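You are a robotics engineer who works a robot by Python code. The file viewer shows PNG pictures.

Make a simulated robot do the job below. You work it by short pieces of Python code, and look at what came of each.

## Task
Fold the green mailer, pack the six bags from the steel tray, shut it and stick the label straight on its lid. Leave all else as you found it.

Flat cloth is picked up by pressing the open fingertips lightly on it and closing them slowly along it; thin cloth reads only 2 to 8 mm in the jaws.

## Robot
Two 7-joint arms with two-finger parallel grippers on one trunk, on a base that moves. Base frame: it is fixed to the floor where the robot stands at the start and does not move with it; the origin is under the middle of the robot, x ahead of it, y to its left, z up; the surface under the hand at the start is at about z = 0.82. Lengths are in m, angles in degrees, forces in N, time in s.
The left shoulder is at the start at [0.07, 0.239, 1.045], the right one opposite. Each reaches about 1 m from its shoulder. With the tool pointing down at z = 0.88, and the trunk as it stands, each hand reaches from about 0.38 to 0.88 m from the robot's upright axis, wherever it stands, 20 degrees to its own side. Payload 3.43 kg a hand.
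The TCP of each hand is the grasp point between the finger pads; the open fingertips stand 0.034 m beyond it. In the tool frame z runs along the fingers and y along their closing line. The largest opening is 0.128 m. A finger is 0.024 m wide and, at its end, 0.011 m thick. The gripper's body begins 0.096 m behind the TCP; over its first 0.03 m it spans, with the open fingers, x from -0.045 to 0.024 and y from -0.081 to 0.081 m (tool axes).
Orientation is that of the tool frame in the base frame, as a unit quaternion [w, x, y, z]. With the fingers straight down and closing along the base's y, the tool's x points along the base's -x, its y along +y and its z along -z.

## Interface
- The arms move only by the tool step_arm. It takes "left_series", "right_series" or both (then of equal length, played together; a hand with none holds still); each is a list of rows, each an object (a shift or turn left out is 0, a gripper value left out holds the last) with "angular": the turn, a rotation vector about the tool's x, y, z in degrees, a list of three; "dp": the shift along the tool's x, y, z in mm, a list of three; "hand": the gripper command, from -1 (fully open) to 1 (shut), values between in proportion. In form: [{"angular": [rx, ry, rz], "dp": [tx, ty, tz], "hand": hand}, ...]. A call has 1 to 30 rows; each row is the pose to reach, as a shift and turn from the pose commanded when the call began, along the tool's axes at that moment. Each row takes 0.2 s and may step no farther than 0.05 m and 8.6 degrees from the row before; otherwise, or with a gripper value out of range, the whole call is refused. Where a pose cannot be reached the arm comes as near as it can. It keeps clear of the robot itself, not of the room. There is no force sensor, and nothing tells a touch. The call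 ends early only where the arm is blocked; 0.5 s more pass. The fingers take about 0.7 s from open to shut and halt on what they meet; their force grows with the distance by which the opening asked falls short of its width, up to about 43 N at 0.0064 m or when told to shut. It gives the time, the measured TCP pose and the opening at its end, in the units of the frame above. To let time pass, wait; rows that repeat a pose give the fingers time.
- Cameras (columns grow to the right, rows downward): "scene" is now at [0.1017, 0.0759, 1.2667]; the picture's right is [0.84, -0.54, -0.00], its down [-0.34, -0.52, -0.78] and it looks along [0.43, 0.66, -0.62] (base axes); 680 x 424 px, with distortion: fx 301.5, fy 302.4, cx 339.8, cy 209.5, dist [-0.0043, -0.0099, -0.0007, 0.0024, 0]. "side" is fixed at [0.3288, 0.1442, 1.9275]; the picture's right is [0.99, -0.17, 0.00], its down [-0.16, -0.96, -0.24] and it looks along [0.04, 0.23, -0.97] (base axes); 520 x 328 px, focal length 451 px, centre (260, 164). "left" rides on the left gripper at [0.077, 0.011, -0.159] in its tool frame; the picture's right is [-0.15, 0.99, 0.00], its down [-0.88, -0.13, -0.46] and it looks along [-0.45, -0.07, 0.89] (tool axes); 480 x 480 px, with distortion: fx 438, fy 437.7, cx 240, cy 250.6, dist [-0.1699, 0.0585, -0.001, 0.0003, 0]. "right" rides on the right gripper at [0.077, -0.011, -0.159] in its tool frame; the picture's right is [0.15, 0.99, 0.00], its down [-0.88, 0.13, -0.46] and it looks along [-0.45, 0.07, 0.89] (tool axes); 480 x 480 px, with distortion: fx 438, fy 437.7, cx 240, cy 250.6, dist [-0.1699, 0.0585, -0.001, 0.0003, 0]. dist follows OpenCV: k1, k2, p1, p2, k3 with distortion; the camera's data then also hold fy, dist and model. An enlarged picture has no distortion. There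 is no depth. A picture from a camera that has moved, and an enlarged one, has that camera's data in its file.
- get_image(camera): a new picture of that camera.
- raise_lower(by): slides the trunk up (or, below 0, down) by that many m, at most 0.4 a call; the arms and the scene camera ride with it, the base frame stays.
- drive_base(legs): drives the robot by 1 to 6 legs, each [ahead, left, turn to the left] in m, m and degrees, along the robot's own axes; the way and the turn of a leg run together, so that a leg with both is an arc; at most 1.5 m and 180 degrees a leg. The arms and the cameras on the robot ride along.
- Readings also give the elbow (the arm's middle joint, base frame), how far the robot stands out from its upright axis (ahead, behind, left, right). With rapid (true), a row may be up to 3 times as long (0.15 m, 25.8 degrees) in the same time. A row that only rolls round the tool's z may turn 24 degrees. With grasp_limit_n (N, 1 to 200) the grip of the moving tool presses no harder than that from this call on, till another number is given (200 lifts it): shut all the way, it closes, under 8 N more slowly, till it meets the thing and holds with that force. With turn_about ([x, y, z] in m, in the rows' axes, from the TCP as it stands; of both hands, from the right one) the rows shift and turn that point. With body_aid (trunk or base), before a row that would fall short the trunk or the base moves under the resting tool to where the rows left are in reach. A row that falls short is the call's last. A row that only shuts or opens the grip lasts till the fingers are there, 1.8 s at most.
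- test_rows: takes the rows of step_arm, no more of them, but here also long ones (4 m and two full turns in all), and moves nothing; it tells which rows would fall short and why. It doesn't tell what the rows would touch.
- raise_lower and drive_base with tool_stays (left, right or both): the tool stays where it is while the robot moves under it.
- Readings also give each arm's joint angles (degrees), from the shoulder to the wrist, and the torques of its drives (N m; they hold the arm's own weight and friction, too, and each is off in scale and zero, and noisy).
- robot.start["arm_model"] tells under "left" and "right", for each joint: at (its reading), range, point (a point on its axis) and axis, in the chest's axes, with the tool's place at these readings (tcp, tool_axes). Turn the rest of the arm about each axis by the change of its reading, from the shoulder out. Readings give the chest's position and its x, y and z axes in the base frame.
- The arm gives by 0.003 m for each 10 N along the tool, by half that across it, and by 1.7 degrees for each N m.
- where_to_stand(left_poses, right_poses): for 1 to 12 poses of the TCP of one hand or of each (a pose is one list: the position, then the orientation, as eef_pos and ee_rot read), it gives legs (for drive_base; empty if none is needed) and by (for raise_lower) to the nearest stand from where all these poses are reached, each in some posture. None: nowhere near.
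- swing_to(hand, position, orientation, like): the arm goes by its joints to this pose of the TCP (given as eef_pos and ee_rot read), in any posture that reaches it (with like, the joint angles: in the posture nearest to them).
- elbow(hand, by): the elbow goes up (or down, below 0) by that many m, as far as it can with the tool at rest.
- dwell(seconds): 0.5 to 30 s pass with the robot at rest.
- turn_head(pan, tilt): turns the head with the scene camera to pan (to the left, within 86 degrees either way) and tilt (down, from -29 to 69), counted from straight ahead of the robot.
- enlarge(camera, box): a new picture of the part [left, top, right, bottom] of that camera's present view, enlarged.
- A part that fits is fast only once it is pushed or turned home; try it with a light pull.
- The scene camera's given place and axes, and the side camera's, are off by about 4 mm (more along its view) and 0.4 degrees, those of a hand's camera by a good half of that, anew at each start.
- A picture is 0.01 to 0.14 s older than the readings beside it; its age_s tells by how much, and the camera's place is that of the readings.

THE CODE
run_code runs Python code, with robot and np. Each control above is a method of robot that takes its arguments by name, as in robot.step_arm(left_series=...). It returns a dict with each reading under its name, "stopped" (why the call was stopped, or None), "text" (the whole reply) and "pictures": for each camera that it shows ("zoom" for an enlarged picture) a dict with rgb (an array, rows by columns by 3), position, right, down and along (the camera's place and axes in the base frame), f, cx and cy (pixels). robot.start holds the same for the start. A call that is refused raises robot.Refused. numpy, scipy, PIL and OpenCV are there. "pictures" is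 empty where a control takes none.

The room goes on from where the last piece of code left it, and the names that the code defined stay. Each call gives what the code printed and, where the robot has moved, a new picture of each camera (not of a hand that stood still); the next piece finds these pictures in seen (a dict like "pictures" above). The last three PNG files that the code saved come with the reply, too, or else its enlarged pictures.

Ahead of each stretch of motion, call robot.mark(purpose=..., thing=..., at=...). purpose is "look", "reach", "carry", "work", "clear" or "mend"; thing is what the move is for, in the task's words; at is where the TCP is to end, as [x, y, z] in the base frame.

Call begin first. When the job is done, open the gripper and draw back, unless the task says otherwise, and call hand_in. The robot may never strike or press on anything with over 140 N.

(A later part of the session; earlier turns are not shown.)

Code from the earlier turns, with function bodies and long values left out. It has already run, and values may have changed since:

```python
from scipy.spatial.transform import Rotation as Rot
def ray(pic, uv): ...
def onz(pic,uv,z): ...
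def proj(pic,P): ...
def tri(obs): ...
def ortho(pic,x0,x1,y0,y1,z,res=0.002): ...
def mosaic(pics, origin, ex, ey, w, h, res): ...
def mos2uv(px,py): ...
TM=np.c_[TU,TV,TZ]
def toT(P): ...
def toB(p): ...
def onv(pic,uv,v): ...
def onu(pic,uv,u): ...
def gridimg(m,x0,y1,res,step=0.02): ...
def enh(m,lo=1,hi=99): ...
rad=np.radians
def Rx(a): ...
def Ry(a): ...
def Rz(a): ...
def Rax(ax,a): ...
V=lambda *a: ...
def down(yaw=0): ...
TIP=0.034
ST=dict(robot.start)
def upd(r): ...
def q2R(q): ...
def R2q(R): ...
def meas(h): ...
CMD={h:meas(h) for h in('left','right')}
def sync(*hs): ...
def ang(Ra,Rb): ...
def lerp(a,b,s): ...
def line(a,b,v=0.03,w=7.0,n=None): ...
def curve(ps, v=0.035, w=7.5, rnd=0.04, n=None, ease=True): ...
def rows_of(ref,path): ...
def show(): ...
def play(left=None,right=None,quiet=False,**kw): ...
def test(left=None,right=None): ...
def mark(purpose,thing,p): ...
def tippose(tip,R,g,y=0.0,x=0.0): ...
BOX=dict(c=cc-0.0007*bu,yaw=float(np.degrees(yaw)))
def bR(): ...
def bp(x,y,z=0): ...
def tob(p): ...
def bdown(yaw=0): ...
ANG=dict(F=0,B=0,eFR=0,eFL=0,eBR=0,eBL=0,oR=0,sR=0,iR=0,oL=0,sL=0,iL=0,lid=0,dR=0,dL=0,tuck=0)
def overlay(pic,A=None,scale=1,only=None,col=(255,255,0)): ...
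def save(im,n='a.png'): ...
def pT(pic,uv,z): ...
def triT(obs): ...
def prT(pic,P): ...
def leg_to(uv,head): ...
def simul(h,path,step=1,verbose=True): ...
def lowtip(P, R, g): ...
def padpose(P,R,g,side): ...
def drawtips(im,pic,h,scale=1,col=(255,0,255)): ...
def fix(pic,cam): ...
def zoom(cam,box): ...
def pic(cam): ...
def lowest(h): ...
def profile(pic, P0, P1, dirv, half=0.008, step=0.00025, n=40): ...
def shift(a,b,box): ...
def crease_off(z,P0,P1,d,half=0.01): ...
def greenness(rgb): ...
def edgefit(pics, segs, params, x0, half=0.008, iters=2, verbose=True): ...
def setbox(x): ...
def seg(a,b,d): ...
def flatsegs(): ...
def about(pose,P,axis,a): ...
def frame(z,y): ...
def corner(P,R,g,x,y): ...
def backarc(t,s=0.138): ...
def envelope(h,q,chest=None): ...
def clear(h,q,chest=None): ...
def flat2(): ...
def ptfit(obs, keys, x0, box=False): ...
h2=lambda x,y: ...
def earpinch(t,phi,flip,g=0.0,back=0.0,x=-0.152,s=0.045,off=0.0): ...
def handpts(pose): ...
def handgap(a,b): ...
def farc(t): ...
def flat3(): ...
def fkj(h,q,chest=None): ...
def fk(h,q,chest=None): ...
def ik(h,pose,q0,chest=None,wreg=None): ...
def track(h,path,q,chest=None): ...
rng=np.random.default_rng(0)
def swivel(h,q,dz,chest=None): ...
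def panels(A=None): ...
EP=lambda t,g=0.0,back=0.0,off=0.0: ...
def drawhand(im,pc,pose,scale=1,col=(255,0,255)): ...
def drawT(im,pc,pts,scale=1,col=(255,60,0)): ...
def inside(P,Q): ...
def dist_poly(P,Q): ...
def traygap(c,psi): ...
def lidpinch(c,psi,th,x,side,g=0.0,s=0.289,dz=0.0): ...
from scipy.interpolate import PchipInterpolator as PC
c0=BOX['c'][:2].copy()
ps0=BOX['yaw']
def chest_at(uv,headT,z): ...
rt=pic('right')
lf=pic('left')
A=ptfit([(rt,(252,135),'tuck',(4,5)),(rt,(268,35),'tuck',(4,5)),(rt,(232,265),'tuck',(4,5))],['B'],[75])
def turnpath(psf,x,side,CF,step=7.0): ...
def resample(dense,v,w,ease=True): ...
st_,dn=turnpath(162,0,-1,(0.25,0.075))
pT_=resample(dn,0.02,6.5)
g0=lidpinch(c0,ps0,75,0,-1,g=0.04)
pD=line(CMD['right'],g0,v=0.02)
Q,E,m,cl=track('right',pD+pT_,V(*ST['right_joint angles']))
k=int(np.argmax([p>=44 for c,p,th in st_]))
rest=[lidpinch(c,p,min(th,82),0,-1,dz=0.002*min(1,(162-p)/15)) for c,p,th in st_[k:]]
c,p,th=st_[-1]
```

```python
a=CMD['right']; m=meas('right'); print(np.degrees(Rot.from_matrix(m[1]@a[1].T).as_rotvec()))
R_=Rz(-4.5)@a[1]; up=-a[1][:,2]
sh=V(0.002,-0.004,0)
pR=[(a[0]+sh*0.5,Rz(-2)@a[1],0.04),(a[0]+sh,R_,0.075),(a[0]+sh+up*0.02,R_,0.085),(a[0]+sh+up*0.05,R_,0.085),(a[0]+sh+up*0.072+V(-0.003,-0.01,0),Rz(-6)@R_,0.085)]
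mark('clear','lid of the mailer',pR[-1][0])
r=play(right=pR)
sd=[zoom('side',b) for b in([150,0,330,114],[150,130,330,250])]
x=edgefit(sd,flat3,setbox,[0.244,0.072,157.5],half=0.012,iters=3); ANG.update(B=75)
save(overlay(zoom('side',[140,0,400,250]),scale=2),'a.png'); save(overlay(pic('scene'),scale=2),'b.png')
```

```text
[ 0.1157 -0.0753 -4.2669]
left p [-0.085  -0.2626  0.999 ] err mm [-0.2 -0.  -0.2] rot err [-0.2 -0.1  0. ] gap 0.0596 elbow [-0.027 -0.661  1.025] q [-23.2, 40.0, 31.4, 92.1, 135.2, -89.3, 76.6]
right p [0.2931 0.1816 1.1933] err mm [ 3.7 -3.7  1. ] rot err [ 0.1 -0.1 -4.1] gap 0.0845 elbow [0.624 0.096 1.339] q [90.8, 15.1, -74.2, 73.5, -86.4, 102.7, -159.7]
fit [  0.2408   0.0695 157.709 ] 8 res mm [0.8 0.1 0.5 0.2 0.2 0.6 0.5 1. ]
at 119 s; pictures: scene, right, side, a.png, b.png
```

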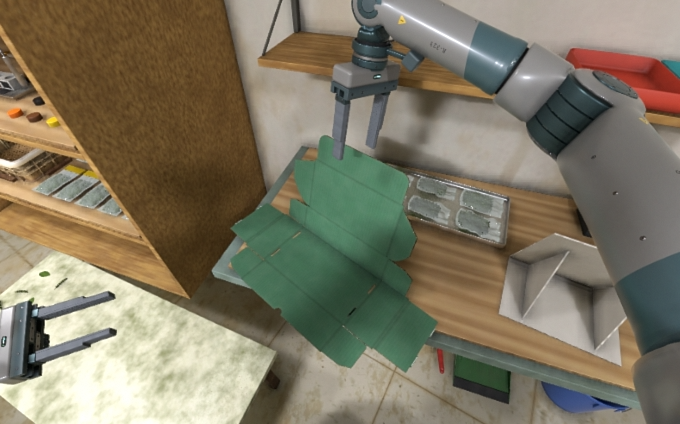

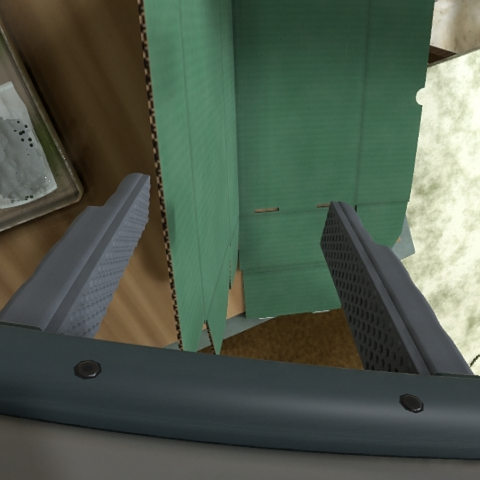

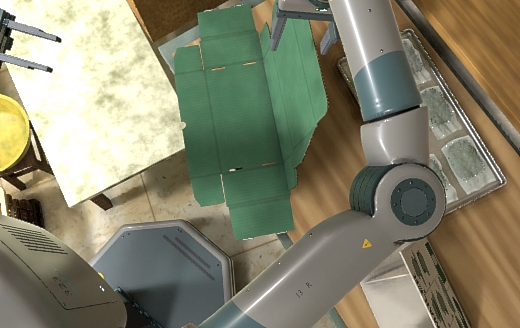

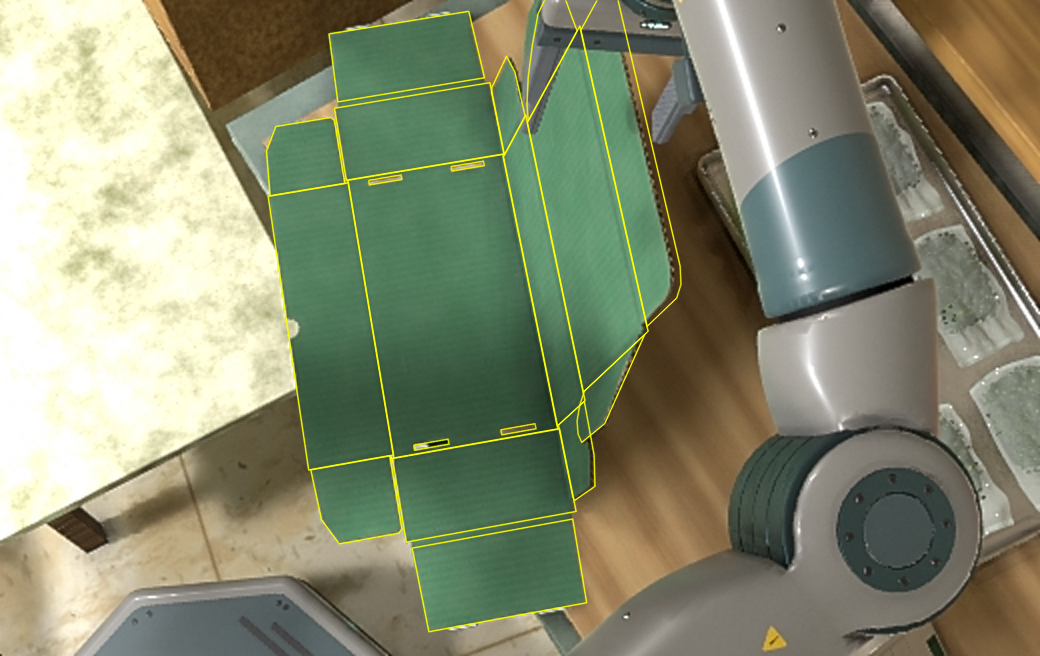

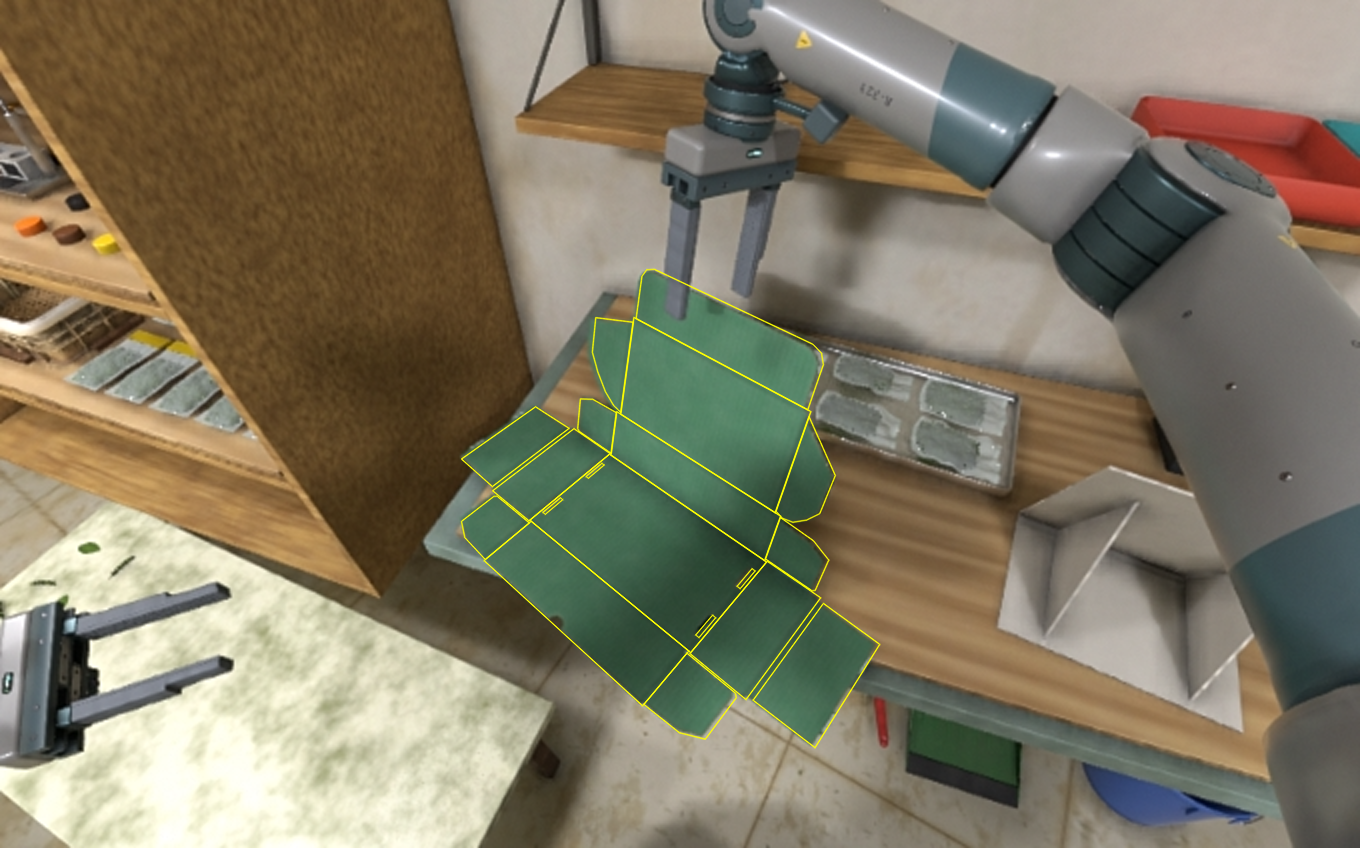

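```python
sync('right')
def wR(): return Rz(BOX['yaw']-180)
def wp(X,Y,z=0): return bp(-X,-Y,z)
def tow(p): return (np.array(p)-BOX['c'])@wR()
def lean(azi,tilt,cam):
    # tool leaning (wrist displaced) toward azimuth azi (W frame, 0=right, 90=far) by tilt; camera toward azimuth cam when upright
    return wR()@Rax([-np.sin(rad(azi)),np.cos(rad(azi)),0],tilt)@down(cam-270)
def press(pose,F):
    t=pose[1][:,2]; z=V(0,0,-1); return (pose[0]+F*0.00015*(z+(z@t)*t),pose[1],pose[2])
def handpts(pose):
    t,R,g=pose; pts=[]
    for x in np.linspace(-.022,.022,3):
        for y in np.linspace(-.079,.079,11):
            for z in(-.099,-.125,-.15): pts.append((t+R@V(x,y,z),0.003))
    for y in(-.017,.017):
        for z in(-.099,-.125,-.15): pts.append((t+R@V(-.043,y,z),0.003))
    for s in(1,-1):
        for z in np.linspace(-.09,.034,14):
            th=.011 if z>-0.001 else .017
            for x in(-.012,.012):
                for y in(0,th): pts.append((t+R@V(x,s*(g/2+y),z),0.0))
    for z in(-.17,-.2,-.236): pts.append((t+R@V(0,0,z),0.04))
    pts.append((t+R@V(.083,0,-.172),0.024))
    return np.array([p for p,r in pts]),np.array([r for p,r in pts])
def paneldist(pose,A=None,skip=()):
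    H,r=handpts(pose); out={}
    for n,P in panels(A).items():
        if n in skip or n.startswith('slot'): continue
        e1=P[1]-P[0]; e1/=np.linalg.norm(e1); nn=np.cross(e1,P[2]-P[0]); nn/=np.linalg.norm(nn); e2=np.cross(nn,e1)
        Q=np.c_[(P-P[0])@e1,(P-P[0])@e2]; q=np.c_[(H-P[0])@e1,(H-P[0])@e2]; h=(H-P[0])@nn
        d=np.full(len(H),9.0); ins=np.ones(len(H),bool)
        for a,b in zip(Q,np.roll(Q,-1,0)):
            t=np.clip((q-a)@(b-a)/((b-a)@(b-a)),0,1); d=np.minimum(d,np.linalg.norm(q-a-t[:,None]*(b-a),axis=1))
            ins&=((b-a)[0]*(q-a)[:,1]-(b-a)[1]*(q-a)[:,0])>=0
        d[ins]=0; out[n]=float((np.hypot(d,h)-r).min())
    return out
def pathdist(path,As=None,skip=(),lim=0.03):
    out={}
    for i,p in enumerate(path):
        A=As[i] if isinstance(As,list) else As
        for k,v in paneldist(p,A,skip).items():
            if v<out.get(k,(9,))[0]: out[k]=(round(v,3),i)
    return {k:v for k,v in out.items() if v[0]<lim}
RHR=lean(-15,22,270)
holdR=lowtip(wp(0.028,0.018,0),RHR,0)
a=CMD['right']
pR=curve([a,(wp(0.04,0.0,0.33),lerp(a,holdR,0.55)[1],0.04),(holdR[0]+V(0,0,0.07),RHR,0),(holdR[0]+V(0,0,0.006),RHR,0)],v=0.04,w=8,rnd=0.06)
pR+=line(pR[-1],press(holdR,32),v=0.005)
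RF=lean(270,45,270); XF=-0.036; ell=0.018
def fpush(t):
    e=V(0,-np.cos(rad(t)),np.sin(rad(t))); no=V(0,-np.sin(rad(t)),-np.cos(rad(t))); h=V(XF,-0.079,-0.0015)
    P=h+e*0.081+no*0.0015+(wR().T@RF[:,2])*(ell-0.004*t/45) if t<45 else h+e*(0.081-ell+0.004-0.003*(t-45)/90)+no*0.0015
    return tippose(wp(*P),RF,0,x=0.012)
u0=fpush(0); u1=(u0[0]+wR()@V(0,-0.002,-0.008),RF,0); u2=(u0[0]+wR()@V(0,-0.035,0.012),RF,0); u3=(u0[0]+wR()@V(-0.02,-0.07,0.07),RF,0)
pL=curve([CMD['left'],u3,u2,u1],v=0.03,w=7,rnd=[0.05,0.015])
ts=[0,4,10]+list(np.linspace(18,130,15))+[135,137]
pF=[fpush(t) for t in ts]
print(len(pR),len(pL))
for h,p in(('right',pR),('left',pL+pF)):
    Q,E,m,cl=track(h,p,V(*ST[h+'_joint angles'])); print(h,round(E,3),m.round(0),Q[-1].round(0),fk(h,Q[-1])[0][3].round(2),cl)
print(pathdist(pR,skip=('base',)),pathdist(pL),pathdist([holdR],dict(F=137),skip=('base',)),pathdist([holdR],dict(B=90),skip=('base',)))
print(min(handgap(p,holdR) for p in pF)); test(left=pL+pF,right=pR)
```

```text
18 27
right 0.0 [80. 38. 60. 32. 27. 13. 17.] [  58.   22.  -87.  103. -137.   73.  -56.] [0.69 0.04 1.11] {'unit': 0.451, 'shelf': 0.066, 'wall': 0.333, 'bench': 0.388, 'stand': 0.032}
left 0.0 [ 44.  37. 116.  10.  30.  21.  98.] [  9.  14. -17. 119.  30. -79. -12.] [ 0.09 -0.41  0.92] {'unit': 0.205, 'shelf': 0.369, 'wall': 0.521, 'bench': 0.328, 'stand': 0.479}
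{'tuck': (0.017, 0)} {'F': (0.0, 26)} {'F': (0.02, 0)} {'lid': (0.028, 0), 'dL': (0.026, 0)}
0.039421129829527536
test: every row is in reach
at 119 s; pictures: scene, side
```

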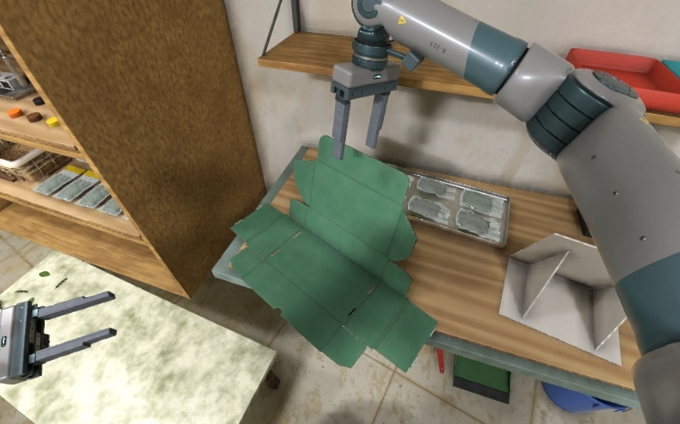

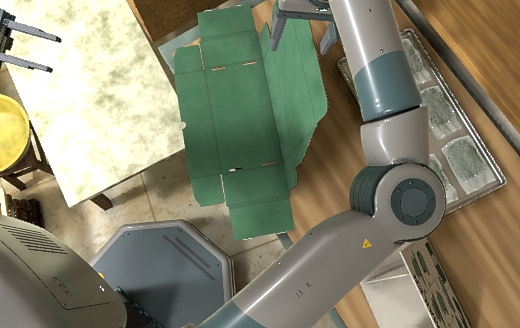

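```python
RHR=lean(-15,16,270)
holdR=lowtip(wp(0.028,0.018,0),RHR,0)
a=CMD['right']
pR=curve([a,(wp(0.04,0.0,0.33),lerp(a,holdR,0.55)[1],0.04),(holdR[0]+V(0,0,0.07),RHR,0),(holdR[0]+V(0,0,0.008),RHR,0)],v=0.04,w=8,rnd=0.06)
RF=lean(270,45,180)
def fpush(t):
    e=V(0,-np.cos(rad(t)),np.sin(rad(t))); no=V(0,-np.sin(rad(t)),-np.cos(rad(t))); h=V(XF,-0.079,-0.0015)
    P=h+e*0.081+no*0.0015+(wR().T@RF[:,2])*(ell-0.004*t/45) if t<45 else h+e*(0.081-ell+0.004-0.003*(t-45)/90)+no*0.0015
    return tippose(wp(*P),RF,0,y=0.0105)
u0=fpush(0); u1=(u0[0]+wR()@V(0,-0.002,-0.008),RF,0); u2=(u0[0]+wR()@V(0,-0.035,0.012),RF,0); u3=(u0[0]+wR()@V(-0.03,-0.07,0.07),RF,0)
pL=curve([CMD['left'],u3,u2,u1],v=0.03,w=8,rnd=[0.05,0.015])
pF=[fpush(t) for t in ts]
for h,p in(('right',pR),('left',pL+pF)):
    Q,E,m,cl=track(h,p,V(*ST[h+'_joint angles'])); print(h,len(p),round(E,3),m.round(0),Q[-1].round(0),fk(h,Q[-1])[0][3].round(2),cl)
print(wR().T@RF[:,1],pathdist(pL),min(handgap(p,holdR) for p in pF), handpts(u1)[0][:,1].max())
mark('reach','front wall of the mailer',u1[0])
r=play(left=[CMD['left']]*max(0,len(pR)-len(pL))+pL,right=pR)
print(clear('right',V(*ST['right_joint angles'])))
save(np.hstack([drawtips(overlay(pic('left')),pic('left'),'left'),overlay(pic('right'))]),'a.png')
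```

```text
right 14 0.0 [80. 38. 59. 36. 35. 13. 17.] [  62.   20.  -88.  100. -129.   77.  -57.] [0.67 0.05 1.14] {'unit': 0.451, 'shelf': 0.066, 'wall': 0.333, 'bench': 0.402, 'stand': 0.038}
left 40 0.468 [25. 61. 16. 11.  0. 28.  0.] [  60.   49. -109.  119.  164.   40.  172.] [-0.15 -0.32  1.17] {'unit': 0.223, 'shelf': 0.39, 'wall': 0.534, 'bench': 0.26, 'stand': 0.51}
[-0.      0.7071  0.7071] {'F': (0.01, 19)} 0.05804897792117425 -0.05008490598897031
left p [ 0.0961 -0.1312  0.8875] err mm [-42.8 -47.1  59.6] rot err [ 1.8  0.9 -1.1] gap 0.0 elbow [-0.201 -0.431  1.25 ] q [72.6, 67.3, -128.9, 132.5, 164.0, 35.5, 172.3]
right p [0.2803 0.0682 0.8801] err mm [-0.6 -1.7  0.6] rot err [-0.1  0.3  0.1] gap 0.0 elbow [0.672 0.052 1.132] q [62.3, 20.1, -87.6, 101.9, -129.0, 77.0, -56.7]
{'unit': np.float64(0.46006999034757207), 'shelf': np.float64(0.24954368148888134), 'wall': np.float64(0.4925488149831703), 'bench': np.float64(0.40504926289191356), 'stand': np.float64(0.034858965915255356)}
at 124 s; pictures: scene, right, left, side, a.png
```

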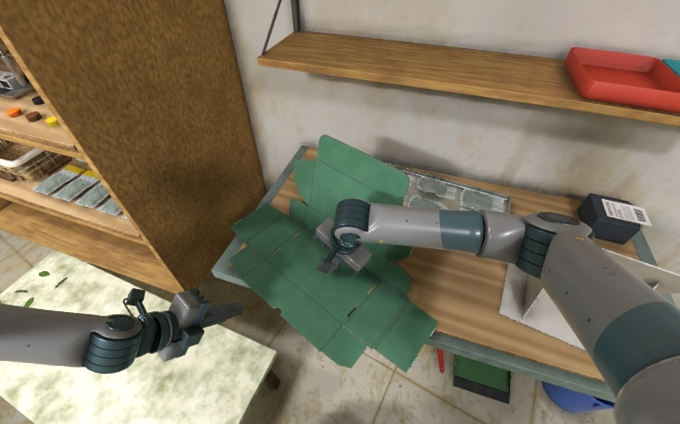

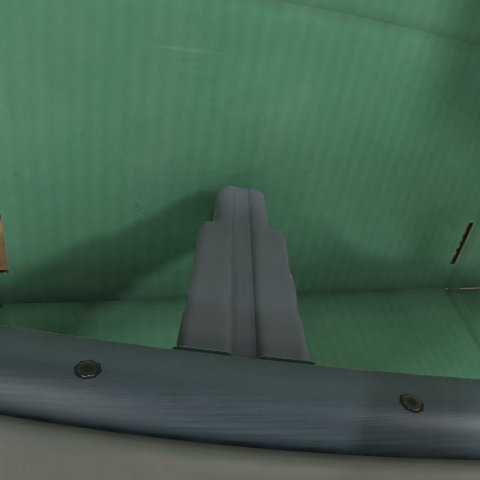

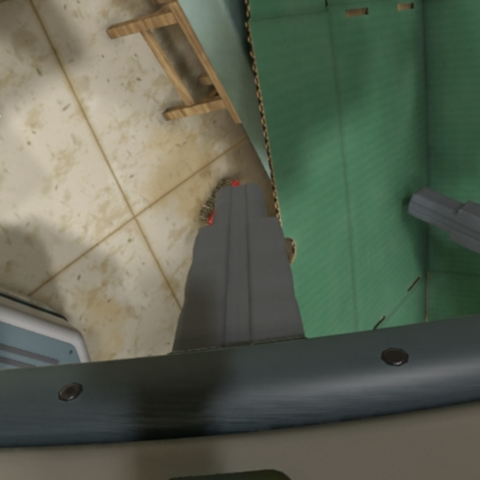

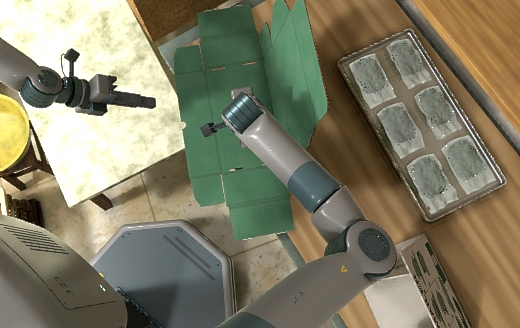

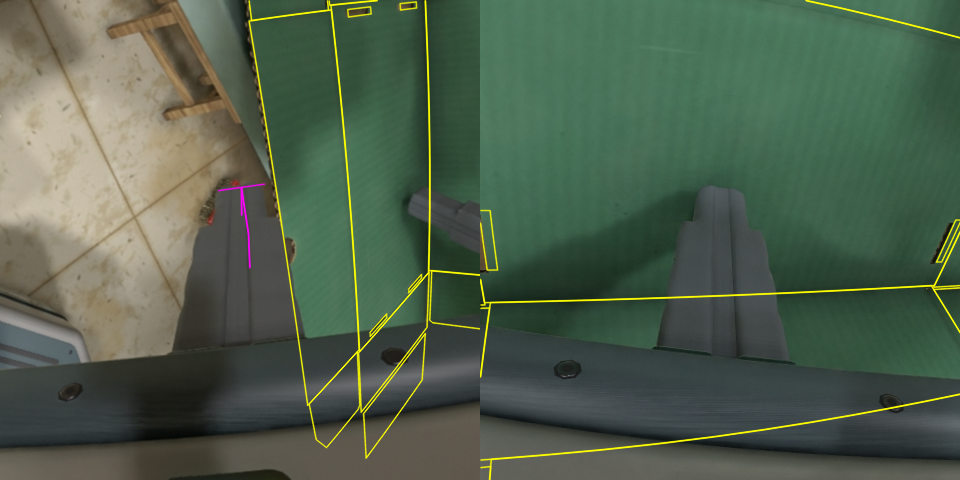

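```python
print(r['text'][:400])
sync('left')
_play=play
def ok_rows(left=None,right=None):
    P={h:list(p) for h,p in(('left',left),('right',right)) if p}
    n=max(len(p) for p in P.values())
    for h in P: P[h]+=[P[h][-1]]*(n-len(P[h]))
    idx=sorted(set(np.linspace(0,n-1,min(n,30)).round().astype(int)))
    t=robot.test_rows(**{h+'_series':rows_of(CMD[h],[P[h][i] for i in idx]) for h in P})['text']
    if 'every row is in reach' not in t: raise RuntimeError(t[:500])
def play(left=None,right=None,quiet=False,check=True,**kw):
    if check: ok_rows(left,right)
    P={h:list(p) for h,p in(('left',left),('right',right)) if p}
    n=max(len(p) for p in P.values())
    for h in P: P[h]+=[P[h][-1]]*(n-len(P[h]))
    k=int(np.ceil(n/30)); cuts=[round(i*n/k) for i in range(k+1)]
    for a,b in zip(cuts,cuts[1:]):
        r=upd(robot.step_arm(**{h+'_series':rows_of(CMD[h],P[h][a:b]) for h in P},**kw))
        for h in P: CMD[h]=P[h][b-1]
        odd=[l for l in r['text'].split('\n') if l.split(':')[0] not in robot.start]
        if r['stopped'] or odd:
            print('NOTE',r['stopped'],odd); show(); raise RuntimeError('call ended early; CMD not synced')
    if not quiet: show()
    return r
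tg=(u0[0]+wR()@V(-0.01,-0.06,0.06),RF,0)
pL=curve([tg,u2,u1],v=0.02,rnd=0.015)
res=[]
for k in range(40):
    q,e=ik('left',tg,[rng.uniform(10,90),rng.uniform(30,75),rng.uniform(-120,-10),125,rng.uniform(-30,90),-50,rng.uniform(-90,20)])
    if e<0.01 and q[5]<0:
        Q,E,m,cl=track('left',pL+pF,q); res.append((fk('left',q)[0][3][2],q,Q[-1],E,m.min()))
for z,q,q1,E,m in sorted(res,key=lambda t:t[0])[::5]: print(round(z,2),q.round(0),q1.round(0),round(E,3),round(m))
```

```text
time: 124.1
left_eef_pos: [0.1078, 0.6023, 0.8875]
left_ee_rot: [0.27, 0.656, 0.644, 0.286]
left_finger_gap: 0.0
left_joint angles: [72.6, 67.3, -128.9, 132.5, 164.0, 35.5, 172.3]
left_joint torques: [13.94, 1.21, 4.72, 3.19, -0.67, 0.0, 0.18]
left_elbow: [-0.2846, 0.7589, 1.2501]
left hand out of reach, approached as far as the arm can: row 17 (row 17: joint 5, 7 at its end (1 is at the shoulder)
1.06 [-10.  53. -21. 134.  37. -51. -82.] [ 14.  31. -34. 120.  32. -66. -84.] 0.0 11
1.13 [  5.  65. -45. 134.  25. -41. -61.] [ 26.  41. -52. 120.  30. -57. -68.] 0.0 11
1.15 [ 14.  68. -57. 134.  19. -39. -53.] [ 32.  44. -61. 120.  28. -54. -60.] 0.0 11
1.16 [ 21.  69. -65. 134.  16. -38. -48.] [ 37.  46. -68. 120.  27. -51. -55.] 0.0 11
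1.18 [ 28.  70. -74. 134.  13. -37. -43.] [ 43.  47. -76. 120.  25. -49. -49.] 0.0 11
1.19 [ 37.  71. -84. 134.   8. -37. -37.] [ 50.  48. -85. 120.  22. -47. -42.] 0.0 11
1.21 [ 47.  71. -97. 134.   3. -36. -30.] [ 59.  48. -96. 120.  18. -44. -32.] 0.0 11
1.22 [  55.   70. -106.  134.   -0.  -36.  -25.] [  65.   47. -104.  120.   15.  -43.  -25.] 0.0 11
at 124 s; pictures: none, as the robot has not moved
```

```python
tg=(u0[0]+wR()@V(-0.015,-0.07,0.07),RF,0)
q,e=ik('left',tg,[42,70,-88,134,8,-37,-35])
mark('mend','front wall of the mailer',tg[0])
r=upd(robot.swing_to(hand='left',position=toB(tg[0]).tolist(),orientation=R2q(TM@tg[1]),like=[float(x) for x in q])); print(r['stopped']); CMD['left']=tg; show()
```

```text
None
left p [ 0.0985 -0.1423  0.9071] err mm [-0.7 -1.   1.2] rot err [-0.3 -0.1  0.3] gap 0.0 elbow [-0.197 -0.504  1.207] q [40.2, 72.9, -87.9, 135.9, 7.6, -36.3, -35.2]
right p [0.2804 0.0681 0.8801] err mm [-0.5 -1.7  0.6] rot err [-0.1  0.3  0.1] gap 0.0 elbow [0.67  0.052 1.136] q [62.1, 20.0, -87.8, 101.6, -129.2, 76.7, -56.8]
at 129 s; pictures: scene, left, side
```

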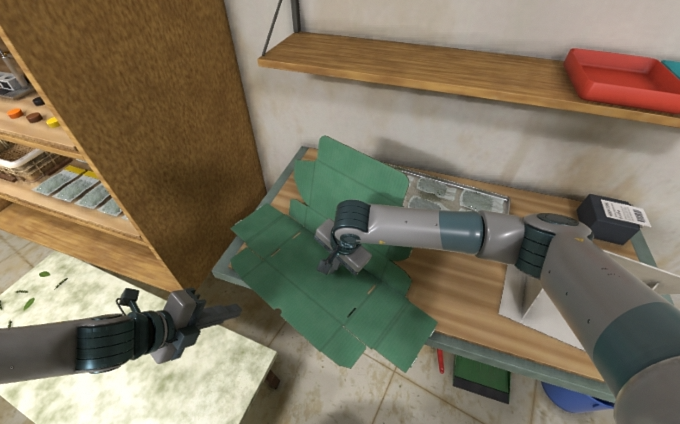

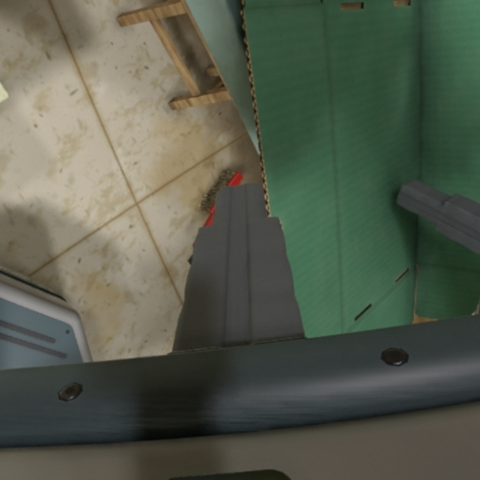

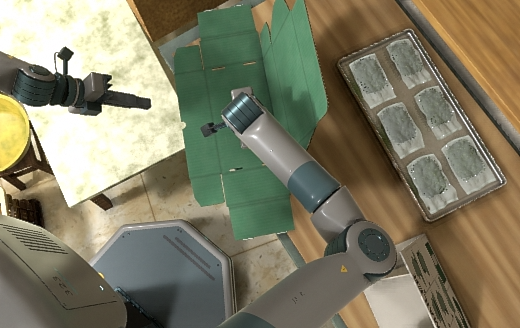

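```python
pL=curve([CMD['left'],u2,u1],v=0.025,rnd=0.015)
pR=line(CMD['right'],press(holdR,32),v=0.004)
mark('reach','front wall of the mailer',u1[0])
r=play(left=pL,right=pR)
mark('work','front wall of the mailer',pF[-1][0])
r=play(left=pF[:10]); print(ts[9],ST['left_joint torques'])
ANG.update(F=ts[9])
save(overlay(pic('left'),scale=2),'a.png'); save(overlay(zoom('scene',[200,130,460,390]),scale=2),'b.png')
```

```text
NOTE None ["left joints allow a turn about the tool's z of: [190.0, -310.0]", "right joints allow a turn about the tool's z of: [270.0, -150.0]"]
left p [ 0.1391 -0.0834  0.8283] err mm [0.2 0.7 0.4] rot err [-0.3 -0.1  0.3] gap 0.0 elbow [-0.162 -0.439  1.127] q [37.2, 58.5, -87.3, 122.8, 4.2, -37.5, -34.2]
right p [0.2776 0.0684 0.8689] err mm [-2.4 -2.2  6.7] rot err [-0.2  0.4  0. ] gap 0.0 elbow [0.668 0.047 1.13 ] q [61.4, 19.5, -88.1, 99.9, -129.7, 75.5, -57.5]
Traceback (most recent call last):
  File "code71", line 5, in <module>
    r=play(left=pL,right=pR)
  File "code69", line 23, in play
    print('NOTE',r['stopped'],odd); show(); raise RuntimeError('call ended early; CMD not synced')
                                            ^^^^^^^^^^^^^^^^^^^^^^^^^^^^^^^^^^^^^^^^^^^^^^^^^^^^^^
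RuntimeError: call ended early; CMD not synced
at 131 s; pictures: scene, right, left, side
```

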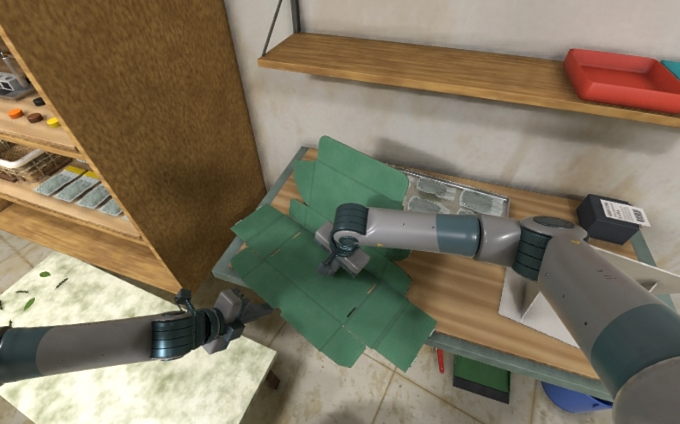

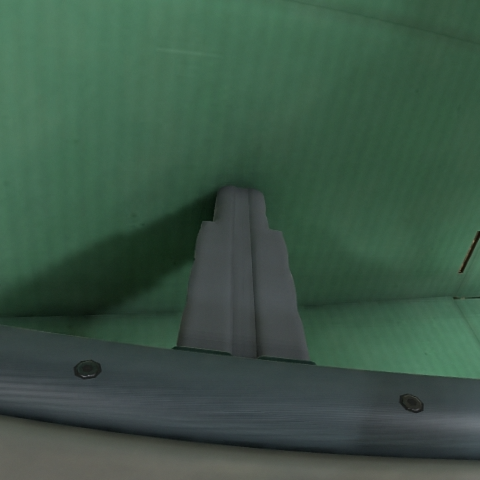

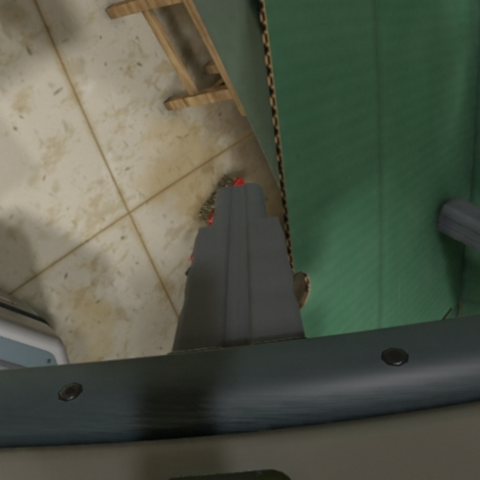

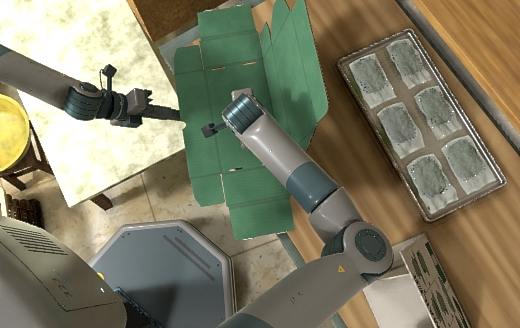

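```python
def play(left=None,right=None,quiet=False,check=True,**kw):
    if check: ok_rows(left,right)
    P={h:list(p) for h,p in(('left',left),('right',right)) if p}
    n=max(len(p) for p in P.values())
    for h in P: P[h]+=[P[h][-1]]*(n-len(P[h]))
    k=int(np.ceil(n/30)); cuts=[round(i*n/k) for i in range(k+1)]
    for a,b in zip(cuts,cuts[1:]):
        r=upd(robot.step_arm(**{h+'_series':rows_of(CMD[h],P[h][a:b]) for h in P},**kw))
        for h in P: CMD[h]=P[h][b-1]
        odd=[l for l in r['text'].split('\n') if l.split(':')[0] not in robot.start and 'joints allow' not in l]
        if odd: print('NOTE',odd)
        if r['stopped'] or any('out of reach' in l or 'blocked' in l for l in odd):
            print('STOP',r['stopped']); show(); raise RuntimeError('call ended early; CMD not synced')
    if not quiet: show()
    return r
mark('work','front wall of the mailer',pF[-1][0])
r=play(left=pF[:10],right=[press(holdR,42)]); print(ts[9],ST['left_joint torques'])
ANG.update(F=ts[9])
save(overlay(pic('left'),scale=2),'a.png'); save(overlay(zoom('scene',[200,130,460,390]),scale=2),'b.png')
```

```text
left p [ 0.1534 -0.0451  0.9094] err mm [-1.4  0.2 -0.7] rot err [-0.2  0.2  0. ] gap 0.0 elbow [-0.17  -0.403  1.155] q [48.1, 57.5, -87.0, 129.8, 17.6, -46.5, -38.5]
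right p [0.2767 0.0697 0.8684] err mm [-2.9 -1.2  9.1] rot err [0.2 0.5 0. ] gap 0.0 elbow [0.668 0.05  1.131] q [61.3, 19.5, -88.2, 99.8, -129.9, 75.4, -57.6]
66.0 [17.81, 4.02, 7.99, 4.72, -1.28, 1.78, 0.27]
at 134 s; pictures: scene, left, side, a.png, b.png
```

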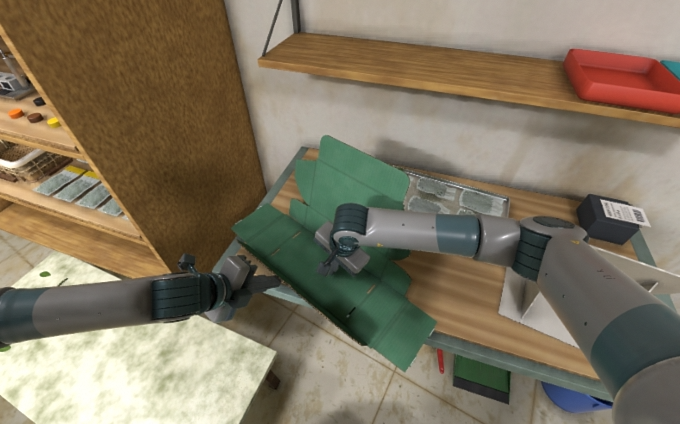

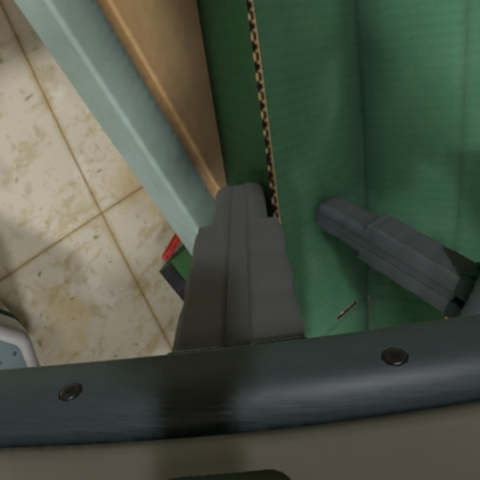

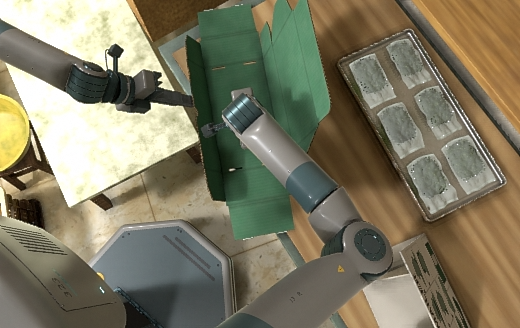

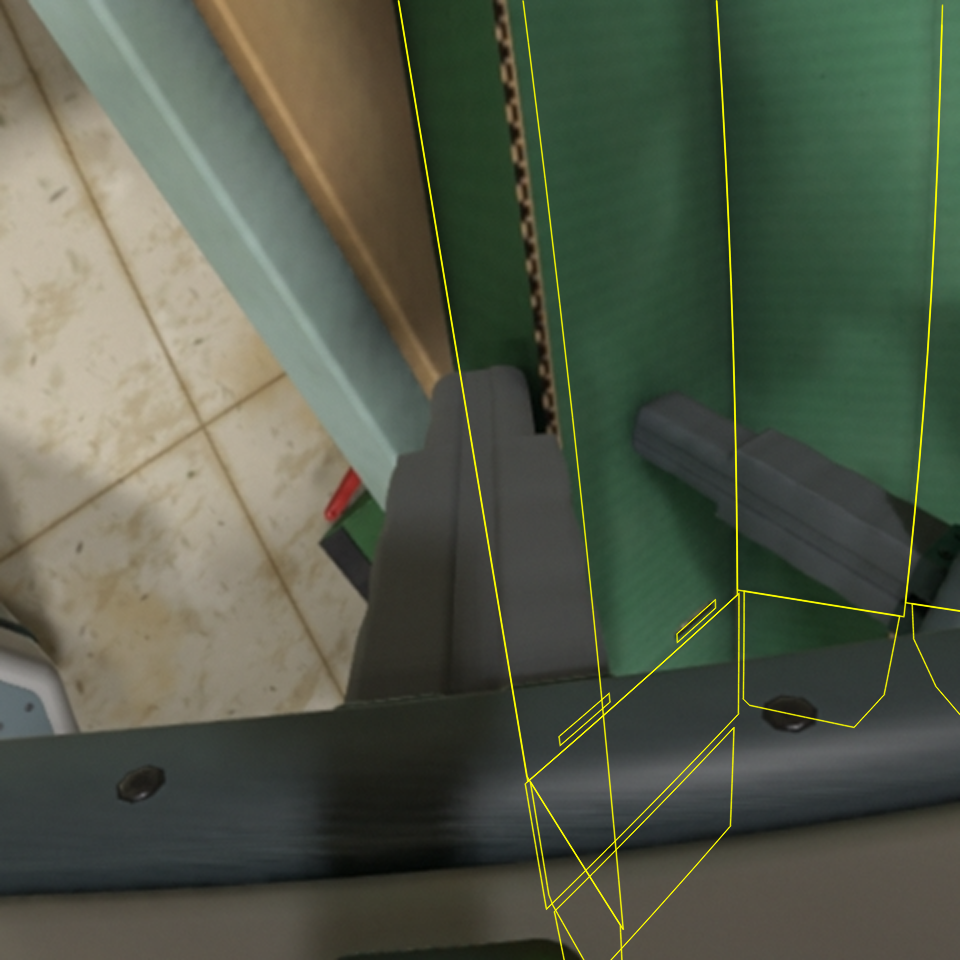

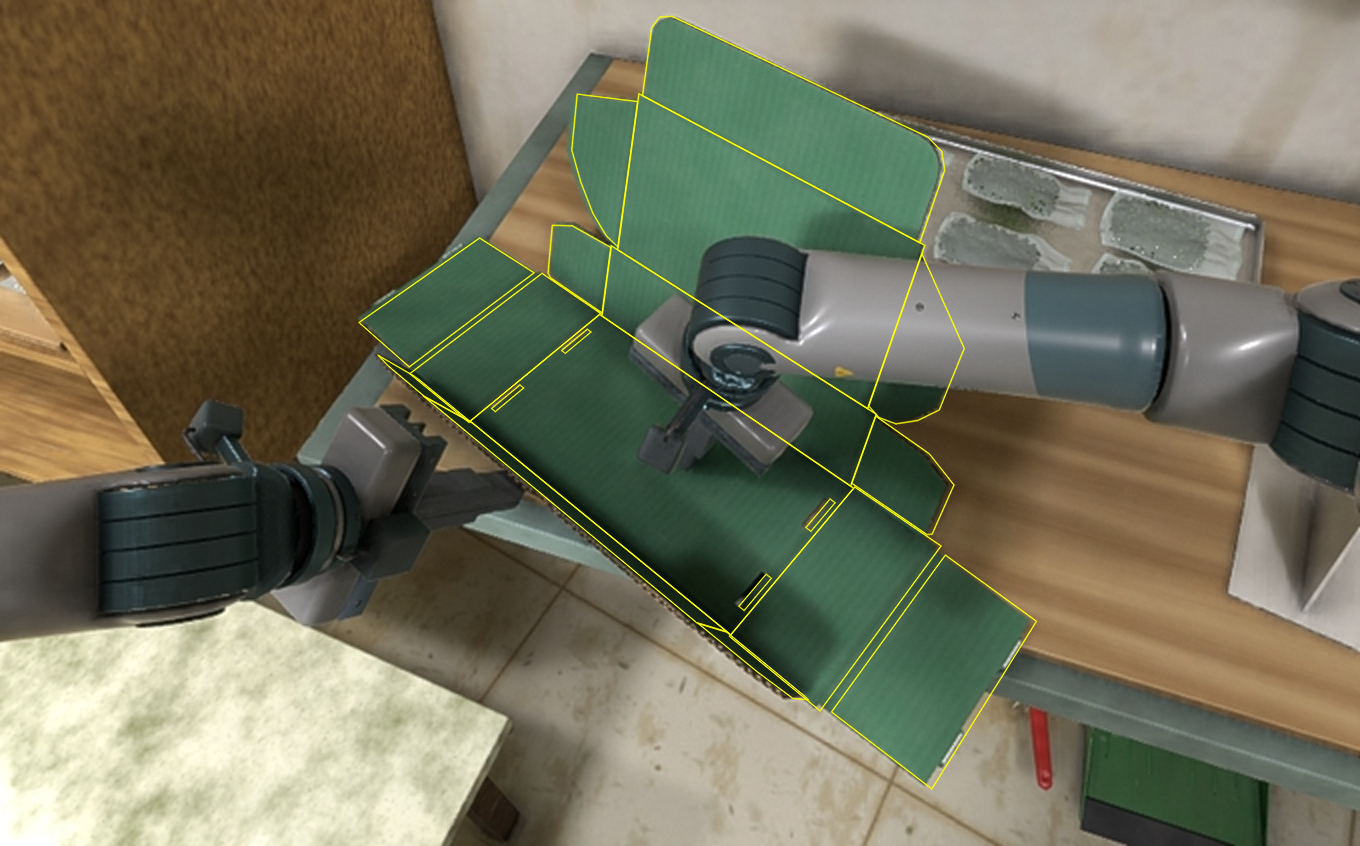

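```python
r=play(left=[fpush(t) for t in list(np.linspace(72,132,8))+[137,140]]); print(ST['left_joint torques'])
ANG.update(F=138)
save(overlay(pic('left'),scale=2),'a.png'); save(overlay(zoom('scene',[200,130,460,390]),scale=2),'b.png')
```

```text
left p [0.1831 0.0243 0.8988] err mm [-0.6 -1.   6.5] rot err [ 0.7 -0.4 -0.1] gap 0.0 elbow [-0.14  -0.337  1.131] q [51.1, 47.9, -86.5, 120.1, 21.0, -46.2, -40.3]
right p [0.2767 0.0697 0.8684] err mm [-2.9 -1.2  9.1] rot err [0.  0.7 0.2] gap 0.0 elbow [0.668 0.048 1.132] q [61.3, 19.5, -88.2, 99.7, -129.9, 75.3, -57.6]
[15.67, 2.29, 5.43, 1.2, -0.23, 0.44, 0.15]
at 136 s; pictures: scene, left, side, a.png, b.png
```

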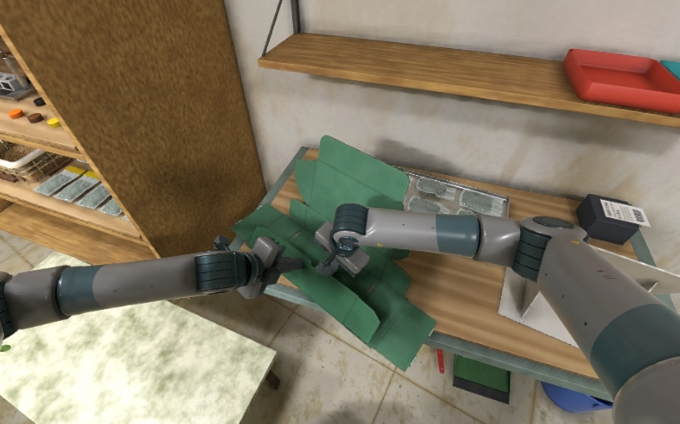

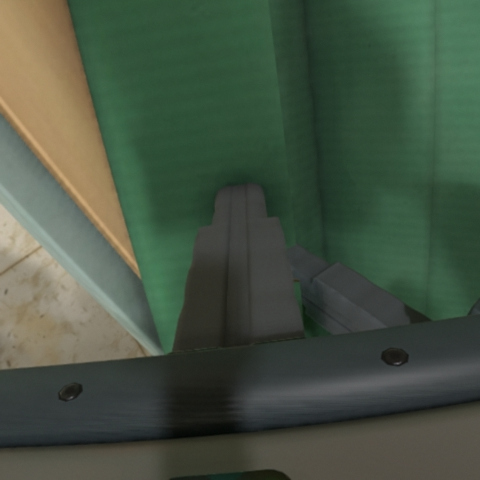

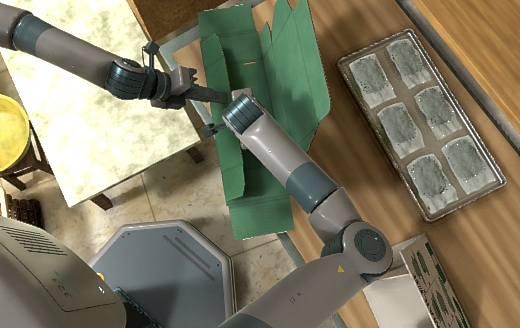

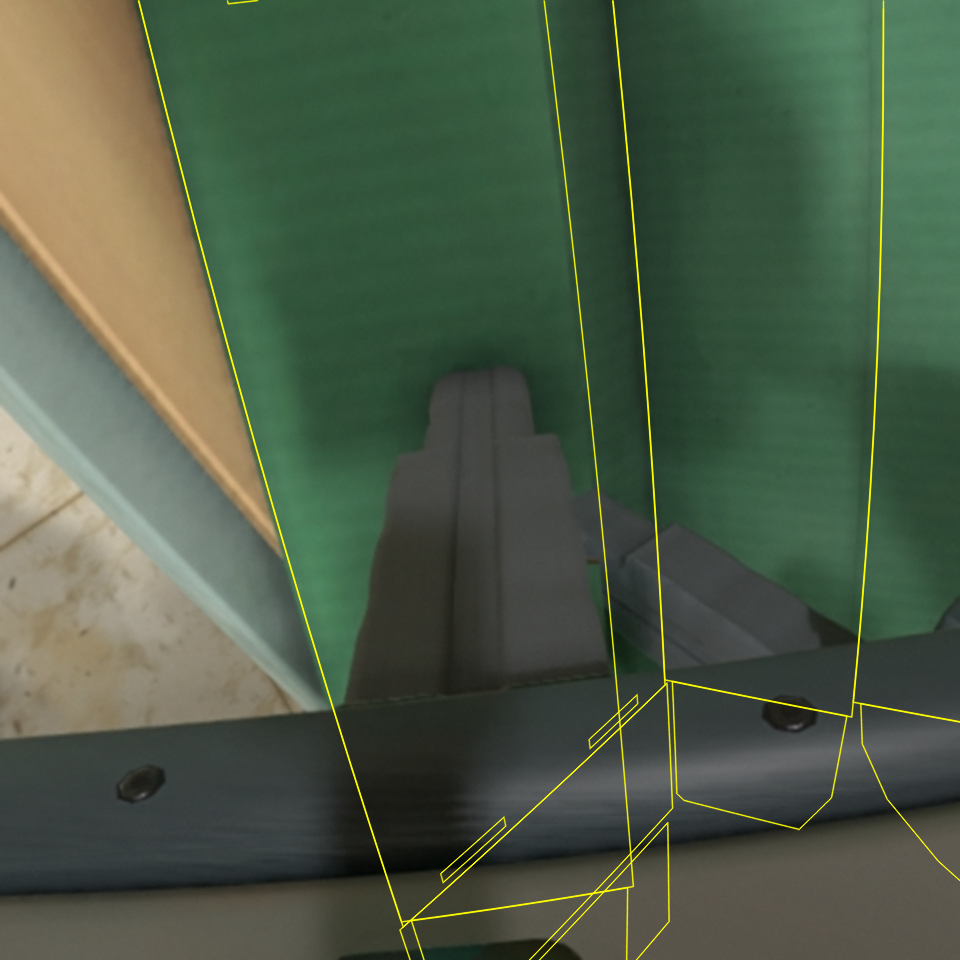

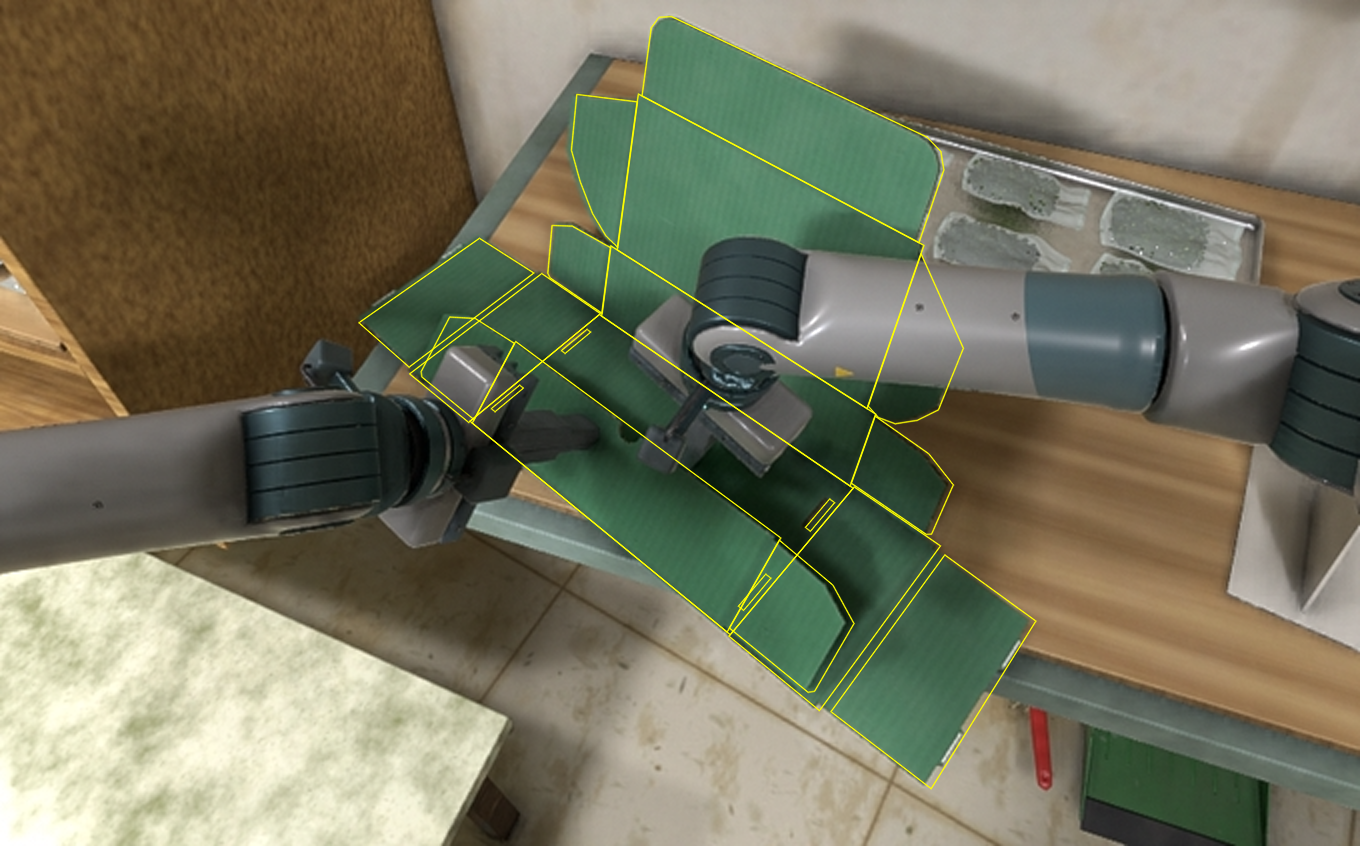

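```python
r=upd(robot.dwell(seconds=20))
def fingerpts(pose):
    t,R,g=pose; pts=[]
    for s in(1,-1):
        for z in np.linspace(-.09,.034,63):
            th=.0105 if z>-0.001 else .016
            for x in(-.012,0,.012):
                for y in(0,th): pts.append(t+R@V(x,s*(g/2+y),z))
    return np.array(pts)
def earpush(sx,sy,e,thw,R,r=0.052,ztip=0.016):
    # sx: -1 left/+1 right; sy: -1 front/+1 back (W frame)
    w=V(0,sy*np.cos(rad(thw)),np.sin(rad(thw))); nin=V(0,-sy*np.sin(rad(thw)),np.cos(rad(thw)))
    d=np.cos(rad(e))*V(sx,0,0)+np.sin(rad(e))*nin; n=np.sin(rad(e))*V(sx,0,0)-np.cos(rad(e))*nin
    H=V(sx*0.142,sy*0.079,-0.0015); Rw=wR().T@R
    P=H+d*r+n*0.012; P=P+w*(ztip-P[2])/w[2]
    F=fingerpts((P-Rw@V(0,0,TIP),Rw,0))-H; a=F@d; b=F@w
    ok=(a>0)&(a<0.0745)&(b>0.0035)&(b<np.interp(a,[0,0.049,0.0745],[0.079,0.076,0.063]))
    P=P+n*(0.0015-(F[ok]@n).min())
    return tippose(wp(*P),R,0)
RE=lean(200,6,180)
e0=earpush(-1,-1,0,78,RE); s0=(e0[0]+wR()@V(0,-0.015,0),RE,0)
back=[fpush(t) for t in(136,128,118,108,98,88,78,70)]
mid=(wp(-0.10,-0.165,0.085),lerp(back[-1],s0,0.4)[1],0)
pL=back+curve([back[-1],mid,s0],v=0.025,rnd=0.05,ease=True)
print(pathdist(pL[8:],dict(F=76)))
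Q,E,m,cl=track('left',pL,V(*ST['left_joint angles'])); print(E,m.round(0),Q[-1].round(0),cl)
mark('reach','left front ear of the mailer',s0[0])
r=play(left=pL)
ANG.update(F=78)
save(overlay(pic('left'),scale=2),'a.png'); save(overlay(zoom('scene',[200,130,460,390]),scale=2),'b.png'); save(overlay(pic('right'),scale=2),'c.png')
```

```text
{'F': (0.014, 0), 'eFR': (0.013, 8)}
0.00013666064612367516 [95. 67. 48. 15. 79. 48. 87.] [ 75.  44. -99.  88.  85. -67. -85.] {'unit': 0.144, 'shelf': 0.289, 'wall': 0.497, 'bench': 0.336, 'stand': 0.504}
left p [0.0104 0.0278 0.8817] err mm [0.1 0.3 0.1] rot err [ 0.1 -0.1  0.1] gap 0.0 elbow [-0.144 -0.266  1.232] q [74.2, 44.8, -97.8, 90.1, 83.6, -68.2, -83.8]
right p [0.2766 0.0699 0.8684] err mm [-3.  -1.   9.1] rot err [0.1 0.6 0. ] gap 0.0 elbow [0.669 0.05  1.13 ] q [61.4, 19.5, -88.1, 100.1, -129.9, 75.5, -57.4]
at 161 s; pictures: scene, left, side, a.png, b.png, c.png
```

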